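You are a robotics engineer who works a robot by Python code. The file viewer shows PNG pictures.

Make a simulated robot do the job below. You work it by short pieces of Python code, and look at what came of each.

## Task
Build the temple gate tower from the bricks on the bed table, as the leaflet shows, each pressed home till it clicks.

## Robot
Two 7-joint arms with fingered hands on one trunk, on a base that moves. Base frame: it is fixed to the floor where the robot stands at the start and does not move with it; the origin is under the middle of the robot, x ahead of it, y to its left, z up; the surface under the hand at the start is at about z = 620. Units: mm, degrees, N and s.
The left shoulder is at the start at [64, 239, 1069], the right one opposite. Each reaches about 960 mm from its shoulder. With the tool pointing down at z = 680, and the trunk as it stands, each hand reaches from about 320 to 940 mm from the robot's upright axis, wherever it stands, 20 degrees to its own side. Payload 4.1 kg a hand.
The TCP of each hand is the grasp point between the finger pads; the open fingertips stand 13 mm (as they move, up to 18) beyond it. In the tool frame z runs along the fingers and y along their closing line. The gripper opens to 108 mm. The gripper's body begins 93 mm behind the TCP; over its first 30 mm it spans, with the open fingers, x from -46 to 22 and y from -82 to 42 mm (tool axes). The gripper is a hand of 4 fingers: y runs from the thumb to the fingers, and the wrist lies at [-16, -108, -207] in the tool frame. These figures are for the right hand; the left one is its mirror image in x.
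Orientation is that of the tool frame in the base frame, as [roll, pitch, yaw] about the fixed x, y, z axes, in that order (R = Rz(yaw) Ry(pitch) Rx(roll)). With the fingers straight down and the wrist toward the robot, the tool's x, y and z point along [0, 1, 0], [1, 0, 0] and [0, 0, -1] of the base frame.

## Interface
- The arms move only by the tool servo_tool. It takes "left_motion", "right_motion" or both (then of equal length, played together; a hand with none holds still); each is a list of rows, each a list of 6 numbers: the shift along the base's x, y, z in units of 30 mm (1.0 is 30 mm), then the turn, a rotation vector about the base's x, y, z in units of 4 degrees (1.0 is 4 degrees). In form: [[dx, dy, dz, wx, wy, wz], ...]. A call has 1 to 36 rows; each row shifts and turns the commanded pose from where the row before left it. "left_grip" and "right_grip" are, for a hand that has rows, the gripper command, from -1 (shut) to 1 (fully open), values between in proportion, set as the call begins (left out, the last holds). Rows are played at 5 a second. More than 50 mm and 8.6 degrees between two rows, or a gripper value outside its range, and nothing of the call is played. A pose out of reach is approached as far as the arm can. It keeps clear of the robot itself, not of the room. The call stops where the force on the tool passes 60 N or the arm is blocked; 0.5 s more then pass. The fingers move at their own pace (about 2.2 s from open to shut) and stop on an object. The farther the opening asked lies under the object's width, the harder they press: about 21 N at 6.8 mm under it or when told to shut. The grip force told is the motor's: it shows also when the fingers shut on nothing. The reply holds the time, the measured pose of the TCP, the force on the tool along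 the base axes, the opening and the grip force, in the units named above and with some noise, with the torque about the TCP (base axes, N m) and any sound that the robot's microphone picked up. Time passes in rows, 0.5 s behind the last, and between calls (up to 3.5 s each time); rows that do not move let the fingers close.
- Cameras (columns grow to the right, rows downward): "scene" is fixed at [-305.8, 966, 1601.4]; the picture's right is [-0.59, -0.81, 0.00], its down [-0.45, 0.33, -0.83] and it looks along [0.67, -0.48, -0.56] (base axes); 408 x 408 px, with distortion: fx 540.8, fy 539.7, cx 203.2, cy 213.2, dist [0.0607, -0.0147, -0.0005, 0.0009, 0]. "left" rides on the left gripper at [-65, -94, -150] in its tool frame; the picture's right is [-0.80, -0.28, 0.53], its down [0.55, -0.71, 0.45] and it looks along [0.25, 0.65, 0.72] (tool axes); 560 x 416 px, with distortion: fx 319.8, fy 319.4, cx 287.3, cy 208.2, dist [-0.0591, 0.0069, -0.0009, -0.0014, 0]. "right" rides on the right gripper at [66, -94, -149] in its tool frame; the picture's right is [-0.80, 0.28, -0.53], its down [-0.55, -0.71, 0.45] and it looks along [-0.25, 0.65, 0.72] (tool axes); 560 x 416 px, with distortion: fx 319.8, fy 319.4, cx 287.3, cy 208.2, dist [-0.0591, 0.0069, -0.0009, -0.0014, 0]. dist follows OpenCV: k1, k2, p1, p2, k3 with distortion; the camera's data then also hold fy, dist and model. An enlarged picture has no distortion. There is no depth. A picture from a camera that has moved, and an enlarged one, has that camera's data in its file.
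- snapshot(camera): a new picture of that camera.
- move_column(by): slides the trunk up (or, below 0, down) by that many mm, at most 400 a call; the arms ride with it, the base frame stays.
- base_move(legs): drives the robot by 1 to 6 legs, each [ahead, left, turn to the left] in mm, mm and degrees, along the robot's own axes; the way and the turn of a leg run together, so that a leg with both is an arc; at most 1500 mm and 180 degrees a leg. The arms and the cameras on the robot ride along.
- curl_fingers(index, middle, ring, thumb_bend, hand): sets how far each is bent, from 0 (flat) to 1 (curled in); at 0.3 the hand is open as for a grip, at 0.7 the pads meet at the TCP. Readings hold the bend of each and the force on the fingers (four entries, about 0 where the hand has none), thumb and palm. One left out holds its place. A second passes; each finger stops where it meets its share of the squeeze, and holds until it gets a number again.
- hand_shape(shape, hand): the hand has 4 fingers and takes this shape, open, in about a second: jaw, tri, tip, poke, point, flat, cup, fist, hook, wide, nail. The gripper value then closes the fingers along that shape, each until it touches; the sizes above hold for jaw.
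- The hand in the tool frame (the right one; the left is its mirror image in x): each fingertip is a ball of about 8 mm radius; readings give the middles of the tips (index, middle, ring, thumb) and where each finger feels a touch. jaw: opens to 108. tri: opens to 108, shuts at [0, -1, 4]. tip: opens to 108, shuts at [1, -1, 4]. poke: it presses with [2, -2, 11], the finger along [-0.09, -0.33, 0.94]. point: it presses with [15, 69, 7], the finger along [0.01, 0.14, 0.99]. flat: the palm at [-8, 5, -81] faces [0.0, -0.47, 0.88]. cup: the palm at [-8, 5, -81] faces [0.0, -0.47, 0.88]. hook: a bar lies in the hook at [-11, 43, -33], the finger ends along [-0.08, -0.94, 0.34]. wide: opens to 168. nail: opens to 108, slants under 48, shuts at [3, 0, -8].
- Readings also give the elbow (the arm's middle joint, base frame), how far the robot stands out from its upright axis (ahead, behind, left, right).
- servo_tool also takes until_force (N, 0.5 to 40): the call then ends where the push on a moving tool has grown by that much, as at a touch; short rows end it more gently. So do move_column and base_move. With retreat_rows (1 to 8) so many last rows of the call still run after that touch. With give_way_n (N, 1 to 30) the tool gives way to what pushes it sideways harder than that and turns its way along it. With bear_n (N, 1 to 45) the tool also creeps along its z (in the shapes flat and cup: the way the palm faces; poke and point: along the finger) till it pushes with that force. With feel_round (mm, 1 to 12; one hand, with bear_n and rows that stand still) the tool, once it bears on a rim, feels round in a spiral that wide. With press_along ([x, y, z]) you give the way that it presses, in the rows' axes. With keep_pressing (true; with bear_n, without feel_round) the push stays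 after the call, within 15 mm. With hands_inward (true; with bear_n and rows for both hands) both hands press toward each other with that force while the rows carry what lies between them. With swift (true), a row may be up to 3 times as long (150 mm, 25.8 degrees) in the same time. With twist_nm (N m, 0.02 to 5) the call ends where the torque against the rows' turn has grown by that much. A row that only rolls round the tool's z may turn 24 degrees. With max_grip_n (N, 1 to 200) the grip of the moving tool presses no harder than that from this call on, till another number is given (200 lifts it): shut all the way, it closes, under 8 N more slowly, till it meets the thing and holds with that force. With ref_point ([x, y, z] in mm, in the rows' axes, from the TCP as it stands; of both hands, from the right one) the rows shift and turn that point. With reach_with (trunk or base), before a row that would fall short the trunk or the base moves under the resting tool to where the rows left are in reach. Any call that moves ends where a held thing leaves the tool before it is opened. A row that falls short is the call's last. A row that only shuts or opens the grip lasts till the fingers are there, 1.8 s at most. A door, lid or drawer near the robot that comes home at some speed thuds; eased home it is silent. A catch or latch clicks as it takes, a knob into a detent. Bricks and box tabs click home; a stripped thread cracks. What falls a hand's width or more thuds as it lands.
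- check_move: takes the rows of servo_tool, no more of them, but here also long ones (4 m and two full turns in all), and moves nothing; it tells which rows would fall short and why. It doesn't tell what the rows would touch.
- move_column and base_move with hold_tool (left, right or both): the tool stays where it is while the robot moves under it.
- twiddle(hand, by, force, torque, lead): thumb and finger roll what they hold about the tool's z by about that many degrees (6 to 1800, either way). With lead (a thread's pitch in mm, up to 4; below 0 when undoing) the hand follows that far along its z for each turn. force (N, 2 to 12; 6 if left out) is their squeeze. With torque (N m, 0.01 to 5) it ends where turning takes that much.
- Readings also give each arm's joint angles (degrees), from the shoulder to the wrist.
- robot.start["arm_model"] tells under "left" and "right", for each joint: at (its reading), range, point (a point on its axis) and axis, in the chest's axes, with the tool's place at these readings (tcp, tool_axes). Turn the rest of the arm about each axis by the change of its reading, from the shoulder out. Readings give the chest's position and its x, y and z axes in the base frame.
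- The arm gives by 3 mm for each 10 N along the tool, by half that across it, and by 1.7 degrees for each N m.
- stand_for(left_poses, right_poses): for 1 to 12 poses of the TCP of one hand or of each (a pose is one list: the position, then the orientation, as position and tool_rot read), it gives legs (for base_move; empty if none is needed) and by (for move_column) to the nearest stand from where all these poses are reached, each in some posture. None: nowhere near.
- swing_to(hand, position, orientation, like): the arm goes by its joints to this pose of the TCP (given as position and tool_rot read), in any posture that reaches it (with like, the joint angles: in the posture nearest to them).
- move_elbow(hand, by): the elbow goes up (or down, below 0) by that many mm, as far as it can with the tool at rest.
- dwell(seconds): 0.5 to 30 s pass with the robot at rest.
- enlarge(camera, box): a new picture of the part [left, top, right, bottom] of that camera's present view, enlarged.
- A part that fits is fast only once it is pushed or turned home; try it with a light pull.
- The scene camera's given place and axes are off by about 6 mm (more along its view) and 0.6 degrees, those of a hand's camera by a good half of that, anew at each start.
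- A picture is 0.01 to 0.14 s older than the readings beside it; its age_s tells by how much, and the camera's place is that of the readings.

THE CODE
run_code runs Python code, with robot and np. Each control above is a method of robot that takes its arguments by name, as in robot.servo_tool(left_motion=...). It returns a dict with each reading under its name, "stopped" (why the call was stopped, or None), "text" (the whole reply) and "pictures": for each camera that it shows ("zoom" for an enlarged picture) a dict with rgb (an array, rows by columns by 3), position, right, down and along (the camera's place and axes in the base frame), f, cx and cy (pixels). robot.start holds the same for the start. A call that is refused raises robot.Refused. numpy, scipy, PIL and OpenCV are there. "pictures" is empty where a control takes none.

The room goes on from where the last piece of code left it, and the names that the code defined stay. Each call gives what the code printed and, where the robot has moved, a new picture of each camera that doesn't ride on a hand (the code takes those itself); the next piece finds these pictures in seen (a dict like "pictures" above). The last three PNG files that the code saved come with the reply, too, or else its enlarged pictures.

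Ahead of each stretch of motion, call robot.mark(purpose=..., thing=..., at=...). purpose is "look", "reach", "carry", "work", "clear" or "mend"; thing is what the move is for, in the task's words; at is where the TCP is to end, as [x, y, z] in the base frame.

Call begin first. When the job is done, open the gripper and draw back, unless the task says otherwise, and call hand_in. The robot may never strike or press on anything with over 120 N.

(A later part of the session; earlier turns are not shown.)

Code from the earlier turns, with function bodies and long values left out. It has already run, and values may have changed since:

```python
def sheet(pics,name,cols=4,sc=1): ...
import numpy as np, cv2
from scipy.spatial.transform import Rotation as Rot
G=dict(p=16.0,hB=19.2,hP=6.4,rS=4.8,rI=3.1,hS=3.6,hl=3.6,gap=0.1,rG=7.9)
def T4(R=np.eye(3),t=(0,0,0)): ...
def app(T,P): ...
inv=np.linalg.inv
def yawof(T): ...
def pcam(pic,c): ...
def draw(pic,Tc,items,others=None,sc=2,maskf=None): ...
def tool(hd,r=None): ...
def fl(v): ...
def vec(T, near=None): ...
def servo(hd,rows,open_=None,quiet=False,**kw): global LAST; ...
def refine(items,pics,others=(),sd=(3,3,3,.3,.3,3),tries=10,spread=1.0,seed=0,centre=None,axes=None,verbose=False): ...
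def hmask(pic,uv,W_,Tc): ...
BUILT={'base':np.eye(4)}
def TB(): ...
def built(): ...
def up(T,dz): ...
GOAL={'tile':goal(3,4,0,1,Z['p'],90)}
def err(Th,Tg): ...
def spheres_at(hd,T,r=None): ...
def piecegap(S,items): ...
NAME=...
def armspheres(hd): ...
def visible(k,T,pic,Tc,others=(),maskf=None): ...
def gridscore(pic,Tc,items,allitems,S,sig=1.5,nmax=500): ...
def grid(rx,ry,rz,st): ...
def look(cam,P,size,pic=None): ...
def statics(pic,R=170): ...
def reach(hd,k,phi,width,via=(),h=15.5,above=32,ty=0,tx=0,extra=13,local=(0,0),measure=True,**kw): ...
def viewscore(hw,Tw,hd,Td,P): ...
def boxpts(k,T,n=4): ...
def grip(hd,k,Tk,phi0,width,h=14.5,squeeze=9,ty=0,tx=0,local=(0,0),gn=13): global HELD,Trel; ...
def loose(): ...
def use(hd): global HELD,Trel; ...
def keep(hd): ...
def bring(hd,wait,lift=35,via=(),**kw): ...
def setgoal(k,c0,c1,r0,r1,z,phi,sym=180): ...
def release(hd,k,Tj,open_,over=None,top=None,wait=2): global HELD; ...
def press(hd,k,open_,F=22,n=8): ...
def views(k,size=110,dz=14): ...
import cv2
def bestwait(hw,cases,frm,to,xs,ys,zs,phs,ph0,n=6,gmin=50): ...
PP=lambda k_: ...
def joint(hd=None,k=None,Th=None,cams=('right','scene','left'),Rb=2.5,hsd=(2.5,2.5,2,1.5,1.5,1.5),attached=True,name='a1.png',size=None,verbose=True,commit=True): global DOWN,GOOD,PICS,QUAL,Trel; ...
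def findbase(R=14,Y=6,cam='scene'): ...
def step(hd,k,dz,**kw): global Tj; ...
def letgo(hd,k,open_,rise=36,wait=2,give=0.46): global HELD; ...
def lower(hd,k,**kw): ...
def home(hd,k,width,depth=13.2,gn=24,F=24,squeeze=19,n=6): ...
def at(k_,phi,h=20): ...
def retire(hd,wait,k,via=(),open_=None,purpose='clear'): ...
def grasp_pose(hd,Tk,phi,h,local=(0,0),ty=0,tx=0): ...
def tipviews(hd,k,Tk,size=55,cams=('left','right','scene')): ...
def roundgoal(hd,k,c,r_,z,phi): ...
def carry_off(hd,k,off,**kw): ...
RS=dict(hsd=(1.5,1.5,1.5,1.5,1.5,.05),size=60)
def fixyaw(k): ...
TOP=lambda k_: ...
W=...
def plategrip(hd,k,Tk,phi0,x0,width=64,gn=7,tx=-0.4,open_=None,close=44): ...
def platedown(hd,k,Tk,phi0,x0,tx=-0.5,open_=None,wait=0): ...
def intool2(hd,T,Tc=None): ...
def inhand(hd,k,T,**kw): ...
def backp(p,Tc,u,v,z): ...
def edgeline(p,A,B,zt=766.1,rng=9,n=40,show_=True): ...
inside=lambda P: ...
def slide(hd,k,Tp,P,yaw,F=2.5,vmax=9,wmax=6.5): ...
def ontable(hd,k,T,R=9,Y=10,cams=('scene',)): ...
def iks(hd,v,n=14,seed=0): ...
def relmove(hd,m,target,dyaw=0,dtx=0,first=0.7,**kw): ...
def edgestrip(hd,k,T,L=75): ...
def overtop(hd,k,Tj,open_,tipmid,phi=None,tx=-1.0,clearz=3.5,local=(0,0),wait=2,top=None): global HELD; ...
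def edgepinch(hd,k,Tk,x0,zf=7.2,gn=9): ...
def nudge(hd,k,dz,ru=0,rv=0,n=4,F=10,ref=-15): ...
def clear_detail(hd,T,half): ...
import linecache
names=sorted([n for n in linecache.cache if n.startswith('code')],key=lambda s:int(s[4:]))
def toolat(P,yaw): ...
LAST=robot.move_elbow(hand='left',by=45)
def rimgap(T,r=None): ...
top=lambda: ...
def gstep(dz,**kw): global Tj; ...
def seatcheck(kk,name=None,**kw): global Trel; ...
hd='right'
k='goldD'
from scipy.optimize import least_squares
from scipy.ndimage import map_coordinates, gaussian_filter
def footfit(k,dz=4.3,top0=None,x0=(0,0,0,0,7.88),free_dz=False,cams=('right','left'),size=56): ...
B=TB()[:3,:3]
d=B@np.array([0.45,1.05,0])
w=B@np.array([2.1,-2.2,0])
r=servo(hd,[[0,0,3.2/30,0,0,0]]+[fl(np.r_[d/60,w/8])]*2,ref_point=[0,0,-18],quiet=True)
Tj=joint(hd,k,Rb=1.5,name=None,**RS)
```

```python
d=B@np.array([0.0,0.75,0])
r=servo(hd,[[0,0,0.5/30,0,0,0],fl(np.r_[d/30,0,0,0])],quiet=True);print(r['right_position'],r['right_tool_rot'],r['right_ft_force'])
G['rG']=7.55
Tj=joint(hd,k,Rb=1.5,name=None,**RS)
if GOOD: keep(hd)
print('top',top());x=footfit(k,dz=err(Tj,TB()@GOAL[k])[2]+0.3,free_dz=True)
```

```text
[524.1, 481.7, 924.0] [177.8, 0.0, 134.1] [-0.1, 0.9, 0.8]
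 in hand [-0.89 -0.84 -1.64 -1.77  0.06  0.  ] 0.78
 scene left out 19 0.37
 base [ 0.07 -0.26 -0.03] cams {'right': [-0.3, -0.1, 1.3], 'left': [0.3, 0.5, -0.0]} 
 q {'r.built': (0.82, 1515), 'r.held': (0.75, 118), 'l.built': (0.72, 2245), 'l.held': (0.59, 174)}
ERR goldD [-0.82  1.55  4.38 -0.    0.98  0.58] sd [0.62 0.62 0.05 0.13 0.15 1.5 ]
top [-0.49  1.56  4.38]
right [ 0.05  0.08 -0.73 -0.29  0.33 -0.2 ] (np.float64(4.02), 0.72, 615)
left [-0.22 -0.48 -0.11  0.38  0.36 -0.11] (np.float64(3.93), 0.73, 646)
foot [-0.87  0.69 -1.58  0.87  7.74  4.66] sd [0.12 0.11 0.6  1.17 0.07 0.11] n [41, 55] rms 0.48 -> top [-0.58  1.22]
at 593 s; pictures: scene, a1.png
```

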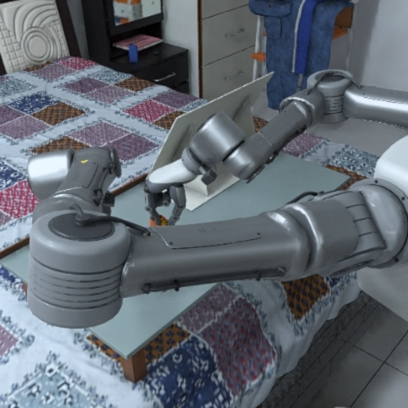

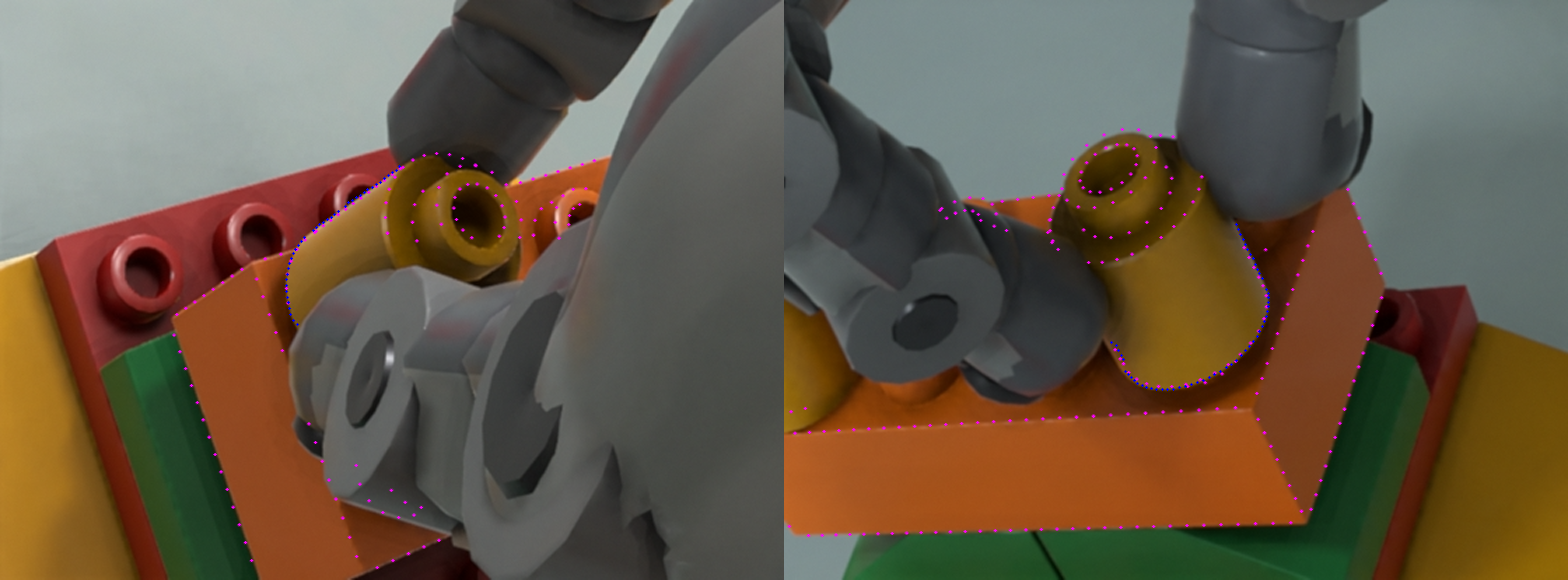

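```python
d=B@np.array([0.85,-1.0,-1.0])
r=servo(hd,[fl(np.r_[d/4/30,0,0,0])]*4,quiet=True);print(r['right_position'],r['right_tool_rot'],r['right_ft_force'])
Tj=joint(hd,k,Rb=1.5,name=None,**RS)
if GOOD: keep(hd)
print('top',top());x=footfit(k,dz=err(Tj,TB()@GOAL[k])[2]+0.3,free_dz=True)
```

```text
[524.5, 479.3, 923.1] [177.8, 0.0, 134.1] [0.7, -0.1, 0.5]
 in hand [ 0.8   3.11  1.09  1.14 -1.05 -0.  ] 0.82
 scene left out 14 0.5
 base [-0.04  0.33 -0.06] cams {'right': [-0.2, -1.0, 0.7], 'left': [0.2, 0.8, 0.2]} 
 q {'r.built': (0.81, 1672), 'r.held': (0.82, 146), 'l.built': (0.72, 2391), 'l.held': (0.57, 182)}
ERR goldD [0.14 0.95 4.52 1.32 0.61 0.61] sd [0.62 0.62 0.05 0.14 0.18 1.5 ]
top [0.35 0.51 4.51]
right [ 0.5   1.11 -1.12 -0.01  0.4   0.04] (np.float64(4.1), 0.82, 616)
left [-0.22 -0.69 -0.04  0.37  0.34 -0.11] (np.float64(3.92), 0.73, 664)
foot [-0.36  0.3  -0.95  0.73  7.69  5.04] sd [0.12 0.11 0.61 1.19 0.08 0.11] n [42, 54] rms 0.4 -> top [-0.12  0.62]
at 595 s; pictures: scene, a1.png
```

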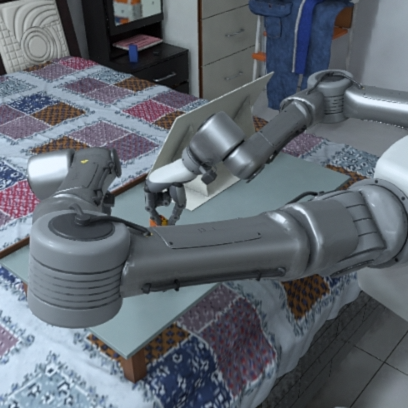

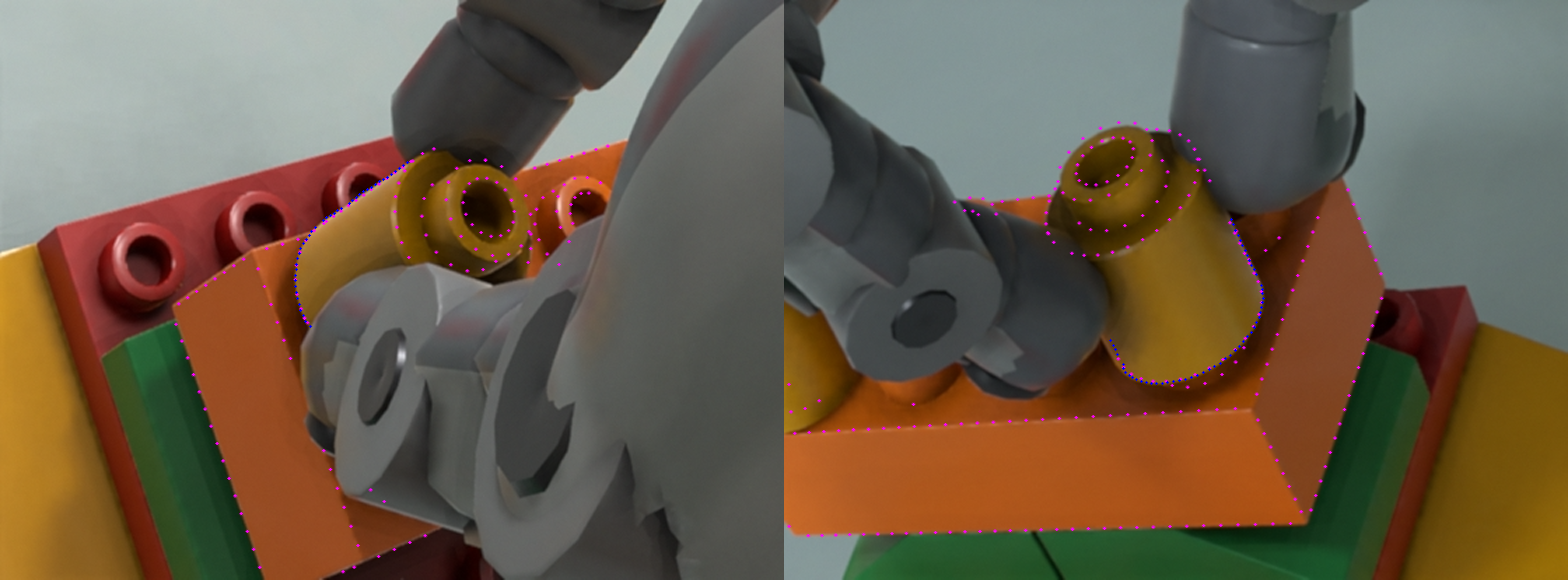

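```python
robot.mark(purpose='work',thing=NAME[k],at=fl(tool(hd)[:3,3]-[0,0,4.6]))
d=B@np.array([0.3,-0.3,-0.4])
r=servo(hd,[fl(np.r_[d/30,0,0,0])]+[[0,0,-0.75/30,0,0,0]]*4,quiet=True,until_force=6);print(r['right_position'],r['right_ft_force'],r['stopped'],'click' in r['text'])
Tj=joint(hd,k,Rb=1.5,name=None,**RS)
if GOOD: keep(hd)
print('top',top());e=err(Tj,TB()@GOAL[k]);x=footfit(k,dz=e[2]+0.3,free_dz=True)
```

```text
[525.4, 479.6, 921.1] [0.3, 0.3, 2.7] None False
 in hand [-1.3  -1.07  1.16  1.54  0.3  -0.  ] 0.76
 scene left out 21 0.48
 base [-0.09 -0.08  0.03] cams {'right': [-0.1, -0.6, 0.4], 'left': [0.2, 0.8, -0.0]} 
 q {'r.built': (0.82, 1562), 'r.held': (0.8, 132), 'l.built': (0.7, 2374), 'l.held': (0.64, 180)}
ERR goldD [0.63 0.87 2.41 3.7  0.95 0.4 ] sd [0.62 0.62 0.05 0.15 0.2  1.5 ]
top [ 0.95 -0.37  2.36]
right [ 0.04  0.63 -0.28 -0.36  0.21 -0.19] (np.float64(4.1), 0.75, 625)
left [-0.14 -0.82 -0.14  0.27  0.15  0.04] (np.float64(3.87), 0.76, 637)
foot [-0.05 -0.05  1.01  2.3   7.72  2.99] sd [0.13 0.11 0.66 1.26 0.08 0.11] n [41, 54] rms 0.47 -> top [ 0.72 -0.39]
at 596 s; pictures: scene, a1.png
```

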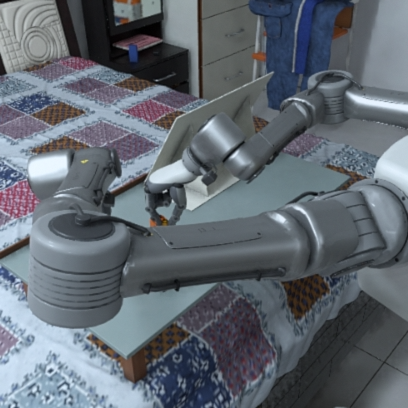

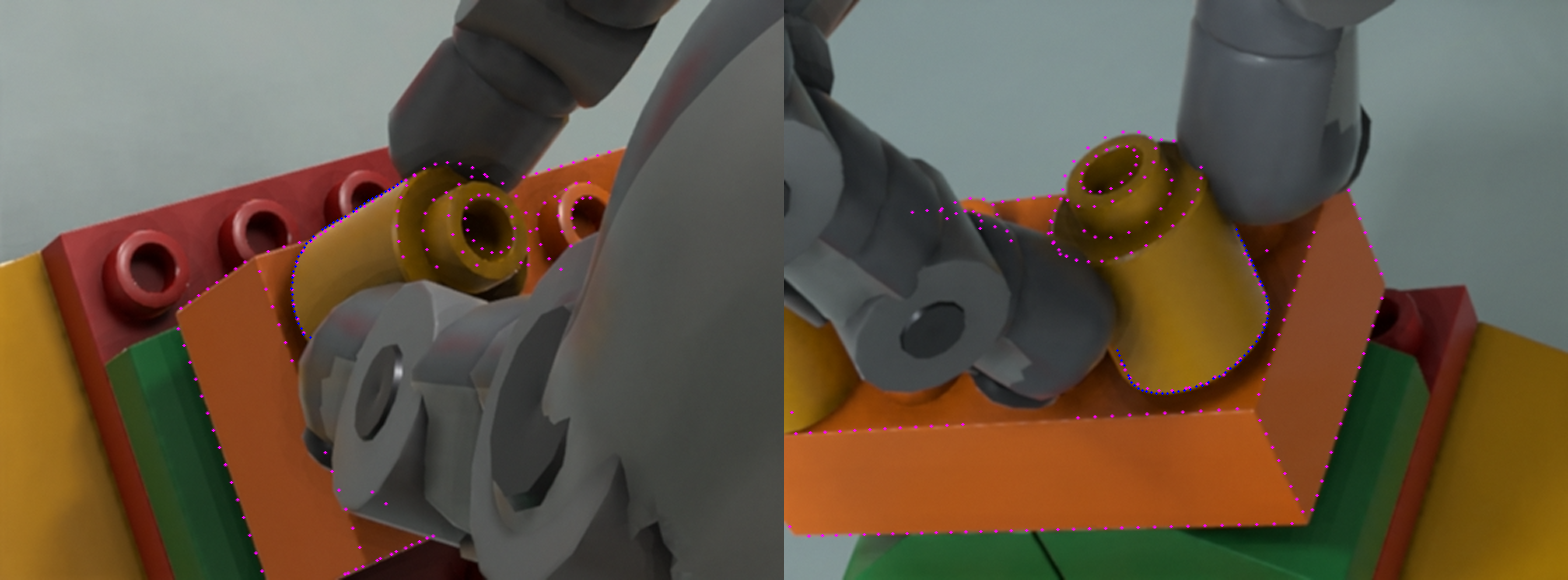

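```python
F0=LAST['right_ft_force'][2];dep=e[2]+0.46*(12-F0);d=B@np.array([-0.55,0.45,0])
r=servo(hd,[fl(np.r_[d/60,0,0,0])]*2+[[0,0,-dep/5/30,0,0,0]]*5,open_=2,max_grip_n=12,until_force=13,quiet=True)
print(r['right_position'],r['right_ft_force'],r['right_grip_force'],r['stopped'],'CLICK' if 'click' in r['text'] else 'no click',r['right_touch'])
Tj=joint(hd,k,Th=up(TB()@GOAL[k],0.4),attached=False,name=None,**RS)
print('top',top());e=err(Tj,TB()@GOAL[k]);x=footfit(k,dz=e[2]+0.3,free_dz=True)
```

```text
[523.1, 479.5, 917.1] [0.2, 0.1, 10.5] 11.7 None CLICK [[0.3, 7.8, 4.3], None, None, [0.0, -7.1, 3.4]]
 scene left out 21 0.57
 base [ 0.25 -0.24  0.08] cams {'right': [0.0, -0.9, 0.0], 'left': [-0.3, 1.3, 1.3]} 
 q {'r.built': (0.79, 1625), 'r.held': (0.83, 104), 'l.built': (0.71, 2310), 'l.held': (0.57, 144)}
ERR goldD [ 0.06  0.65 -0.55  1.17  0.93 -0.  ] sd [0.62 0.62 0.05 0.13 0.17 1.5 ]
top [ 0.37  0.26 -0.56]
right [-0.17  0.96  0.24 -0.39  0.13 -0.09] (np.float64(4.16), 0.78, 539)
left [ 0.26 -1.24 -1.27  0.23  0.11  0.01] (np.float64(3.88), 0.73, 602)
foot [ 0.06 -0.06 -0.79  0.88  7.79 -0.05] sd [0.14 0.13 0.76 1.51 0.08 0.12] n [29, 48] rms 0.3 -> top [0.35 0.21]
at 598 s; pictures: scene, a1.png
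```

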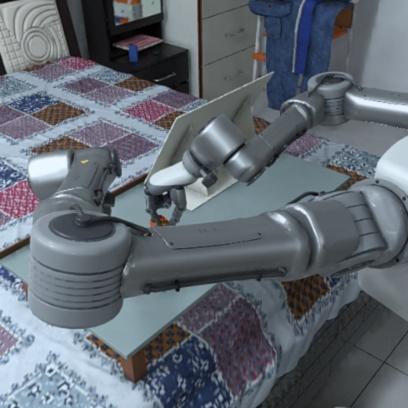

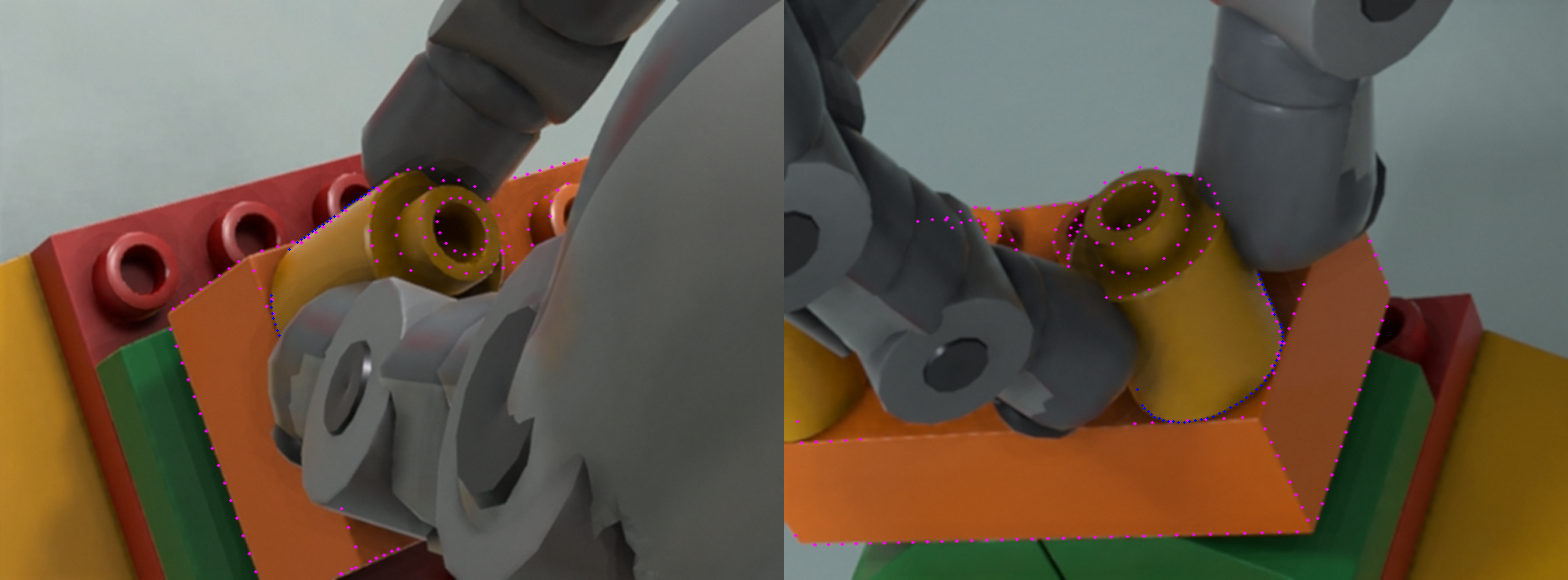

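```python
letgo(hd,k,28,rise=38)
a=vec(tool('right'));a[1]-=50;a[0]-=12;a[2]+=2;a[3]-=8
retire('right',W(470,290,940,18),'goldD',via=[a],open_=108)
G['rG']=7.58
joint()
for kk in ('orange','rplate','blue','yelR','yelL','oplB'): seatcheck(kk)
for kk in ('goldC','goldD','goldA'): seatcheck(kk,**RS)
print(TB()[:3,3].round(1),round(yawof(TB()),1))
P=app(TB(),[0,0,75]);sheet([p for p in (look(c,P,190) for c in ('right','left')) if p is not None],'a2.png',2)
```

```text
off [525.0, 481.1, 955.2] rose 38.1 [-0.8, 0.9, -0.2] None []
gaps: other hand 59 fingers (np.float64(22.0), 'goldD')
[470.1, 288.9, 941.8] None
 scene left out 135 0.86
 base [ 0.54 -0.17  0.17] cams {'right': [-0.4, -2.1, 1.2], 'left': [-0.3, 2.4, 1.3]} 
 q {'r.built': (0.82, 2431), 'l.built': (0.7, 2425)}
 POOR FIT, not kept
ERR orange [ 0.21  0.21 -0.15  0.09 -0.11 -0.22] sd [0.62 0.62 0.04 0.14 0.09 0.16]
 POOR FIT, not kept
ERR rplate [ 0.15  0.08 -0.34  0.07  0.11  0.11] sd [0.62 0.62 0.05 0.11 0.09 0.16]
 POOR FIT, not kept
ERR blue [-0.06 -0.32 -0.25 -0.53 -0.21 -0.4 ] sd [0.62 0.62 0.07 0.13 0.28 0.16]
 POOR FIT, not kept
ERR yelR [ 0.23  0.15 -0.3   0.55 -0.29  0.29] sd [0.62 0.62 0.05 0.08 0.25 0.15]
 POOR FIT, not kept
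ERR yelL [-0.08  0.04  0.24  0.29  0.16 -0.14] sd [0.62 0.62 0.05 0.14 0.19 0.17]
 POOR FIT, not kept
ERR oplB [-0.97 -1.69 -3.01 -0.12 -0.06 -0.2 ] sd [0.62 0.63 0.06 0.26 0.23 0.17]
 POOR FIT, not kept
ERR goldC [ 0.32  0.    0.   -0.08 -0.71  0.05] sd [0.62 0.62 0.03 0.13 0.15 1.5 ]
 POOR FIT, not kept
ERR goldD [ 0.37  0.51 -0.15  0.24 -1.06 -0.12] sd [0.62 0.62 0.03 0.14 0.13 1.5 ]
 POOR FIT, not kept
ERR goldA [-0.16 -0.66 -0.09 -1.54  0.4   0.12] sd [0.62 0.63 0.04 0.17 0.13 1.5 ]
[549.8 470.8 766.1] -0.6
at 602 s; pictures: scene, a1.png, a2.png
```

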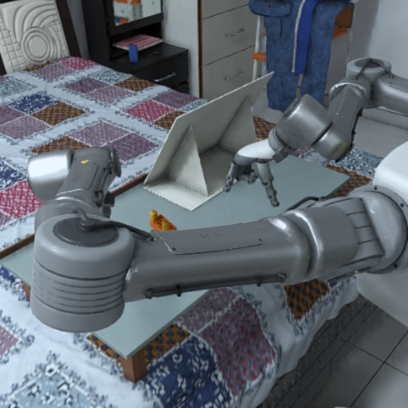

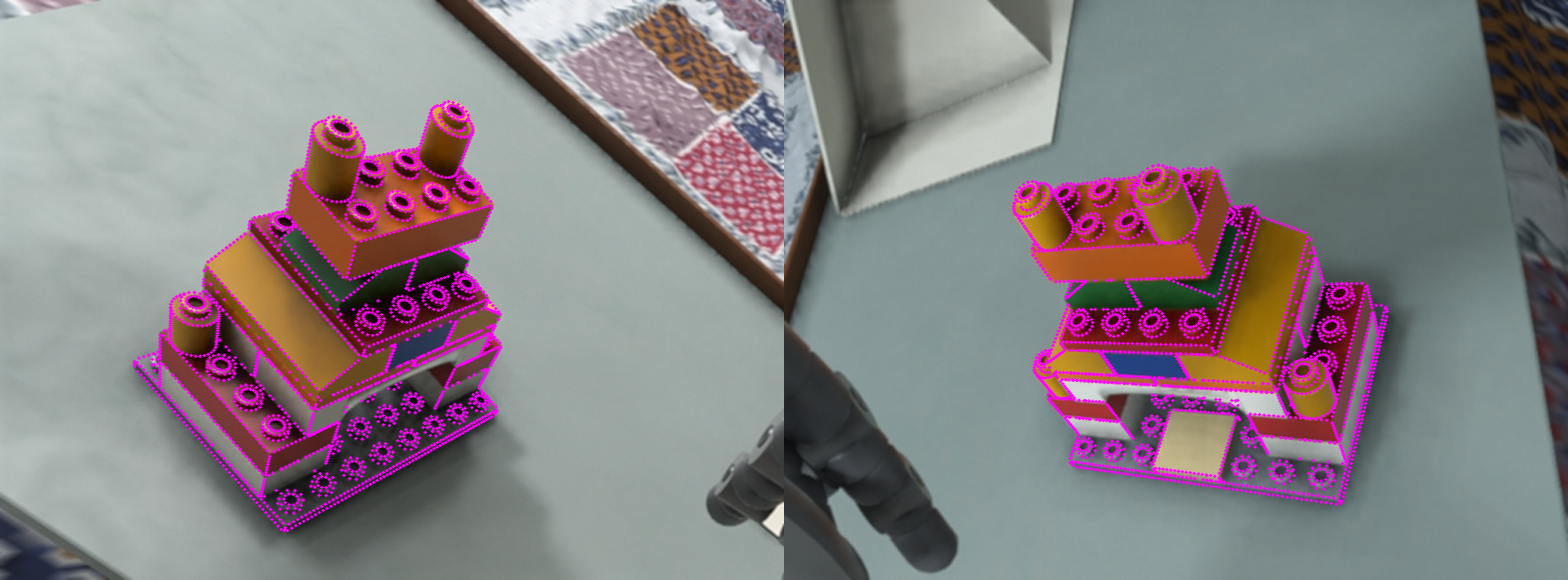

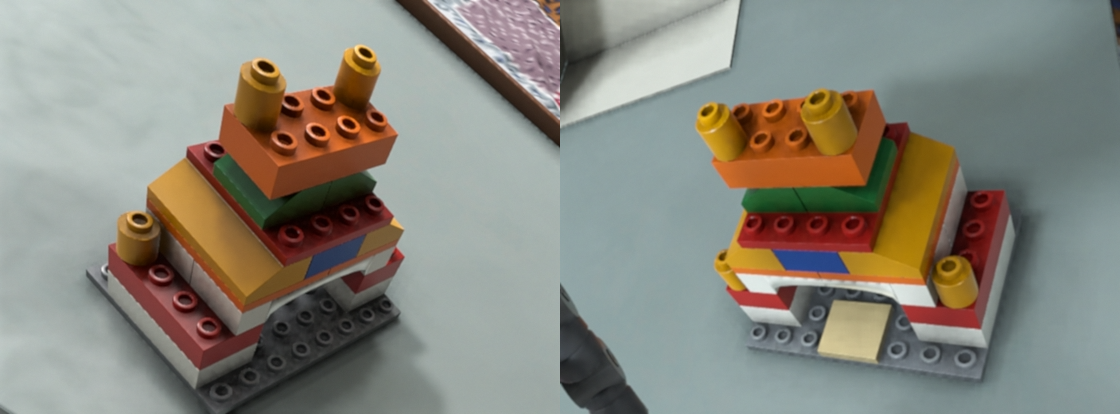

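```python
import os,glob
print(os.getcwd(),[f for f in sorted(os.listdir('.')) if not f[0].isdigit()][:40])
ims=[]
for c,P,sz in (('right',[-30,-25,60],95),('right',[0,-20,110],95),('left',[0,32,60],120),('left',[0,20,115],95)):
    p=look(c,app(TB(),P),sz);im=cv2.resize(p['rgb'],None,fx=1.4,fy=1.4,interpolation=cv2.INTER_CUBIC);ims.append(np.clip((im/255.)**0.8*265,0,255).astype(np.uint8))
sheet(ims,'a1.png',2)
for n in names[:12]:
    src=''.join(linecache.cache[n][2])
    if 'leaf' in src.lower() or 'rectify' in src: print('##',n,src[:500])
```

```text
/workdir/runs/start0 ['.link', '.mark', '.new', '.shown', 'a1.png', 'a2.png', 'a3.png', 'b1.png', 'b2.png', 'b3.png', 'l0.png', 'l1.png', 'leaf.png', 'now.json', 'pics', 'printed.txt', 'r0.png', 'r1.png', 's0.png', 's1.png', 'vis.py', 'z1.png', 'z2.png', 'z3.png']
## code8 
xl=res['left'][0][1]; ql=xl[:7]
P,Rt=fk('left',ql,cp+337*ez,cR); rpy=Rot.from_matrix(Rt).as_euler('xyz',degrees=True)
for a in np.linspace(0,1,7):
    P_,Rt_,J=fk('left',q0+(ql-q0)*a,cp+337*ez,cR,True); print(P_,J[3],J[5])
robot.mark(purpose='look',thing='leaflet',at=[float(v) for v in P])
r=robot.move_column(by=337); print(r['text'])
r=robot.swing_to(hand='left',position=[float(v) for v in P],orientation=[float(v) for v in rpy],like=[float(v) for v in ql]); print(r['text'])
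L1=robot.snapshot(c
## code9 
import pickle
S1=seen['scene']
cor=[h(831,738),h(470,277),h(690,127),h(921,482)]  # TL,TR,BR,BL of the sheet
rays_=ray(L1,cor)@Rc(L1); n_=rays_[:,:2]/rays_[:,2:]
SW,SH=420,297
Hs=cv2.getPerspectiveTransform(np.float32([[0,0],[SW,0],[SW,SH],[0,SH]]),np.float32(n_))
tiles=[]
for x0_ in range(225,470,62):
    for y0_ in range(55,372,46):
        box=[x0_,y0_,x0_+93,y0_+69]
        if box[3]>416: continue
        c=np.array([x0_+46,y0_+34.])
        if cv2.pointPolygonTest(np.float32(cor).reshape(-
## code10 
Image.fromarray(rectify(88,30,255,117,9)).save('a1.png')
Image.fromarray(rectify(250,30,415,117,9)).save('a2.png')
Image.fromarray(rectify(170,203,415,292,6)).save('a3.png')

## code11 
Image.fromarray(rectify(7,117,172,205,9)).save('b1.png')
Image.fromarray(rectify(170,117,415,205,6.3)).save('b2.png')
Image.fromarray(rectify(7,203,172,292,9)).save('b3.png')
at 602 s; pictures: a1.png
```

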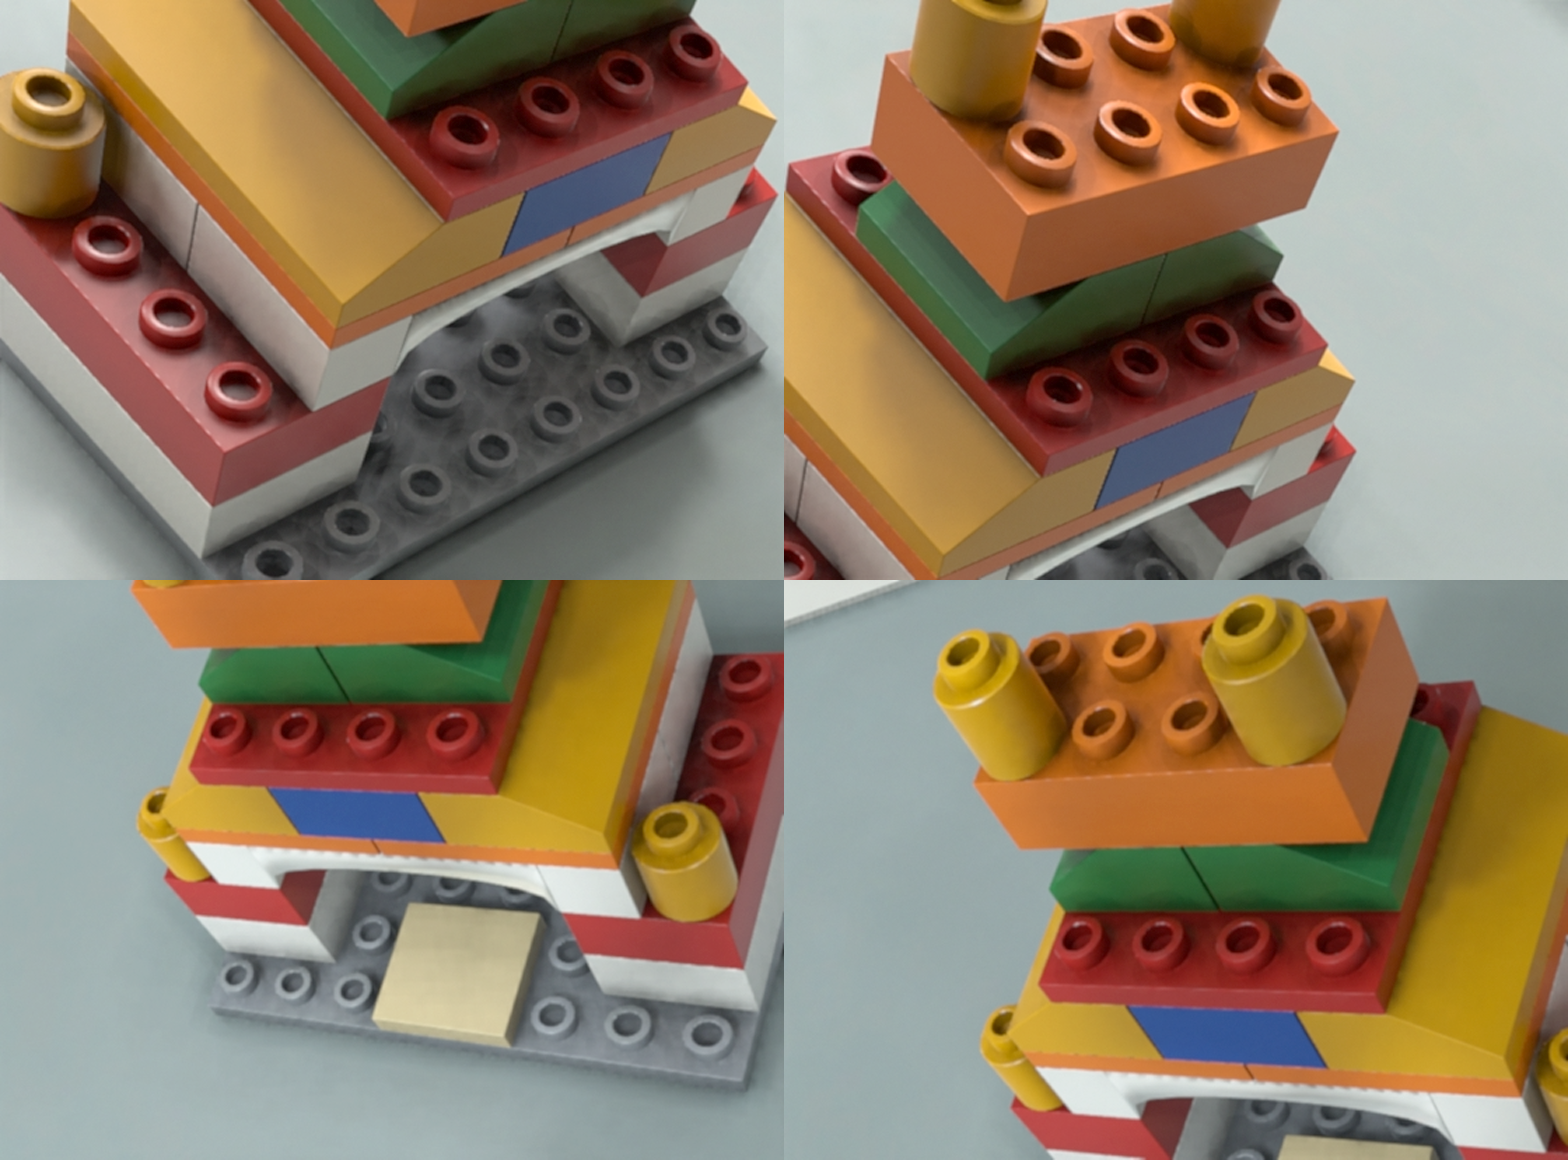

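View /workdir/runs/start0/leaf.png

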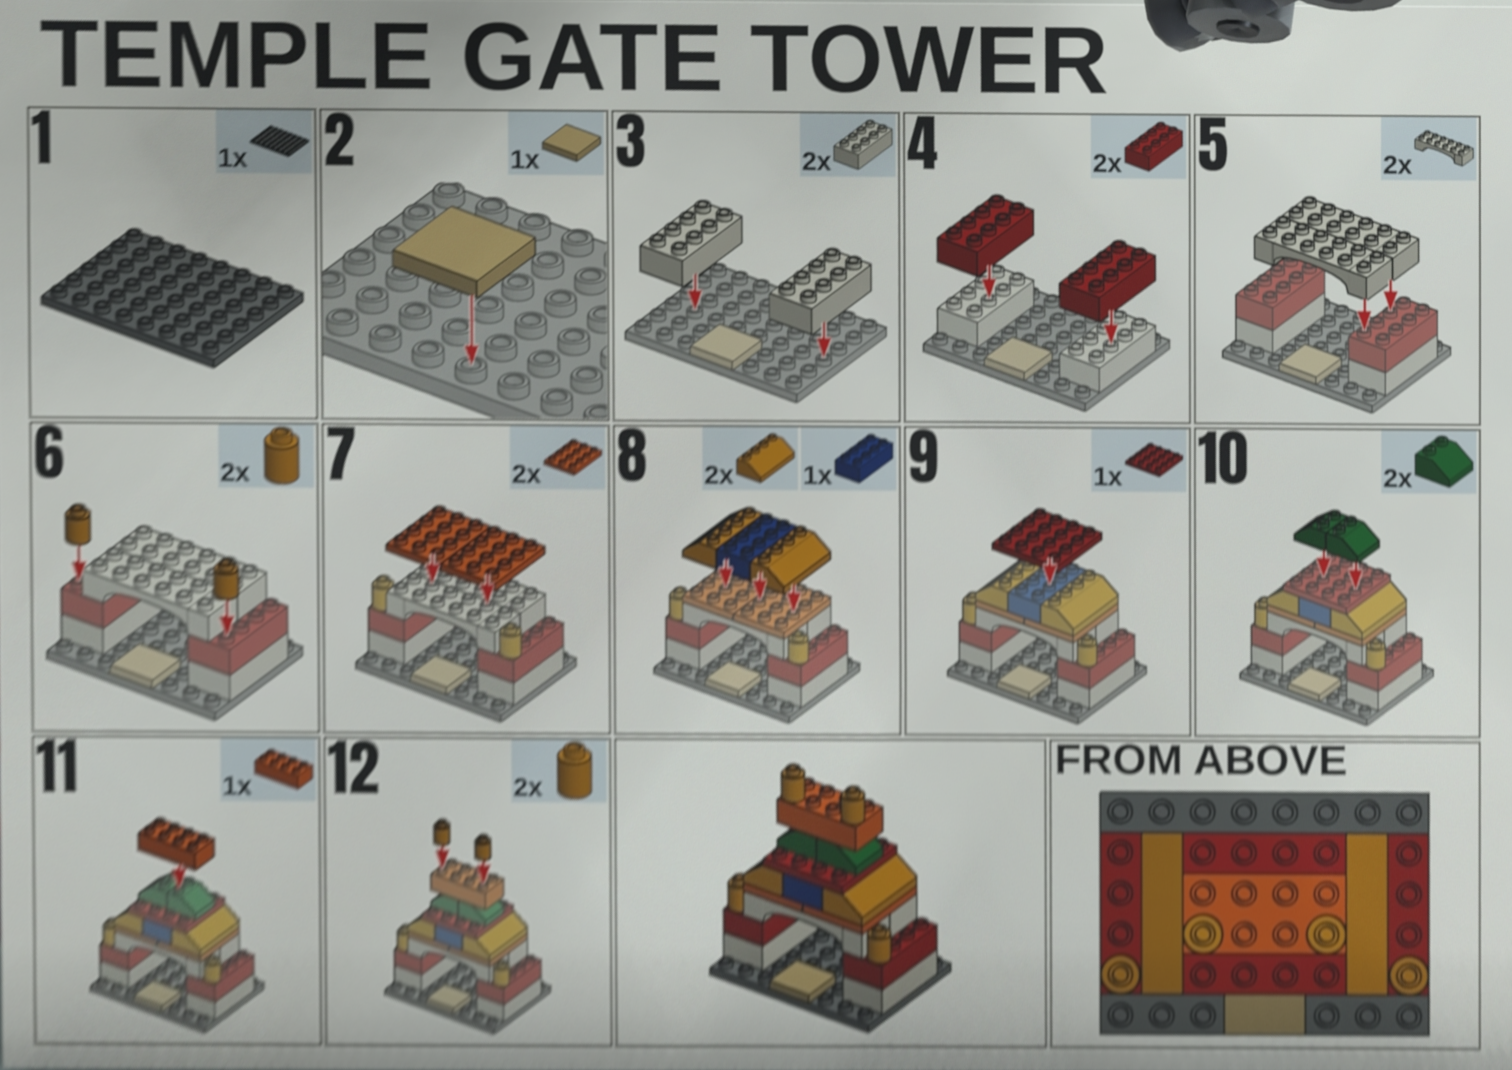

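```python
retire('left',W(490,715,930,-55),'goldC',open_=108)
print(LAST['left_finger_gap'],LAST['right_finger_gap'],LAST['left_elbow'])
for h_ in ('left','right'): print(h_,piecegap(spheres_at(h_,tool(h_)),built()),piecegap(armspheres(h_),built()))
joint(name=None)
P=app(TB(),[0,0,75]);sheet([p for p in (look(c,P,220) for c in ('scene','right','left')) if p is not None],'a1.png',3)
```

```text
gaps: other hand 264 fingers (np.float64(116.1), 'goldD')
[490.1, 716.0, 929.2] None
101.4 106.0 [111.6, 810.0, 1247.6]
left (np.float64(161.0), 'goldD') (np.float64(340.9), 'goldD')
right (np.float64(141.1), 'rplate') (np.float64(302.2), 'goldD')
 scene left out 26 0.85
 base [0.26 0.15 0.05] cams {'right': [-0.2, -2.0, 1.1], 'left': [-0.2, 1.9, 0.6]} 
 q {'r.built': (0.83, 2462), 'l.built': (0.7, 2553)}
at 606 s; pictures: scene, a1.png
```

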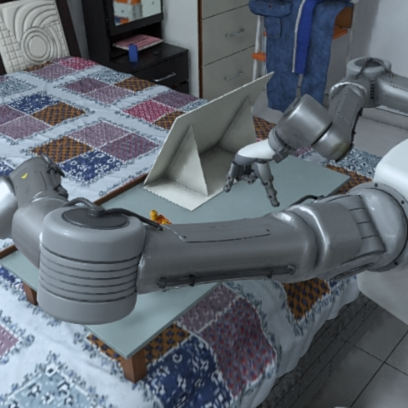

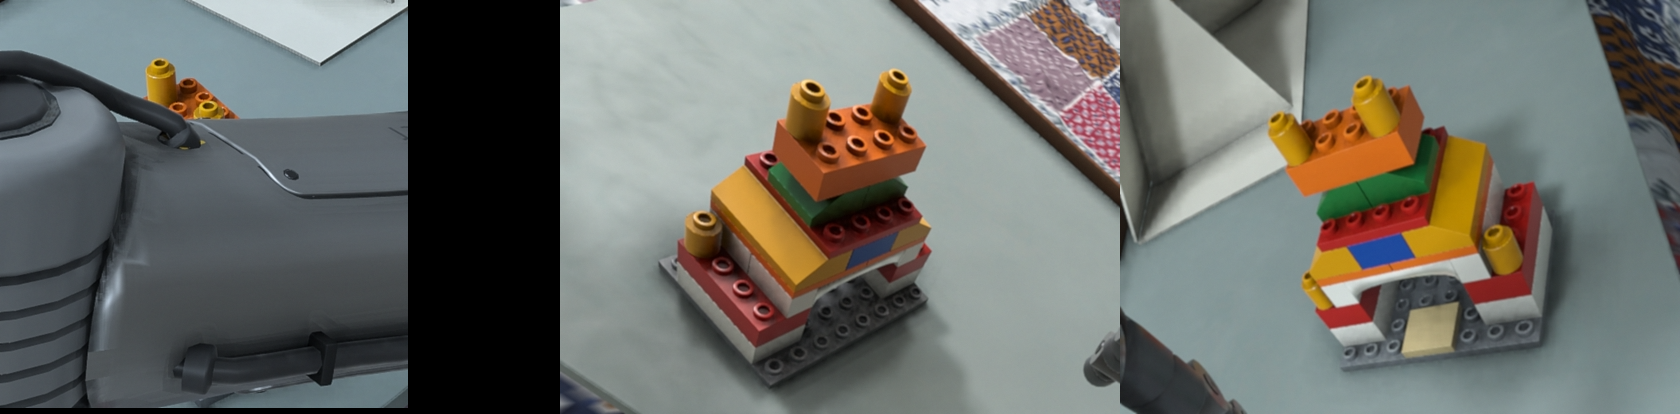

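Request:
hand_in()

```text
Handed in.
```

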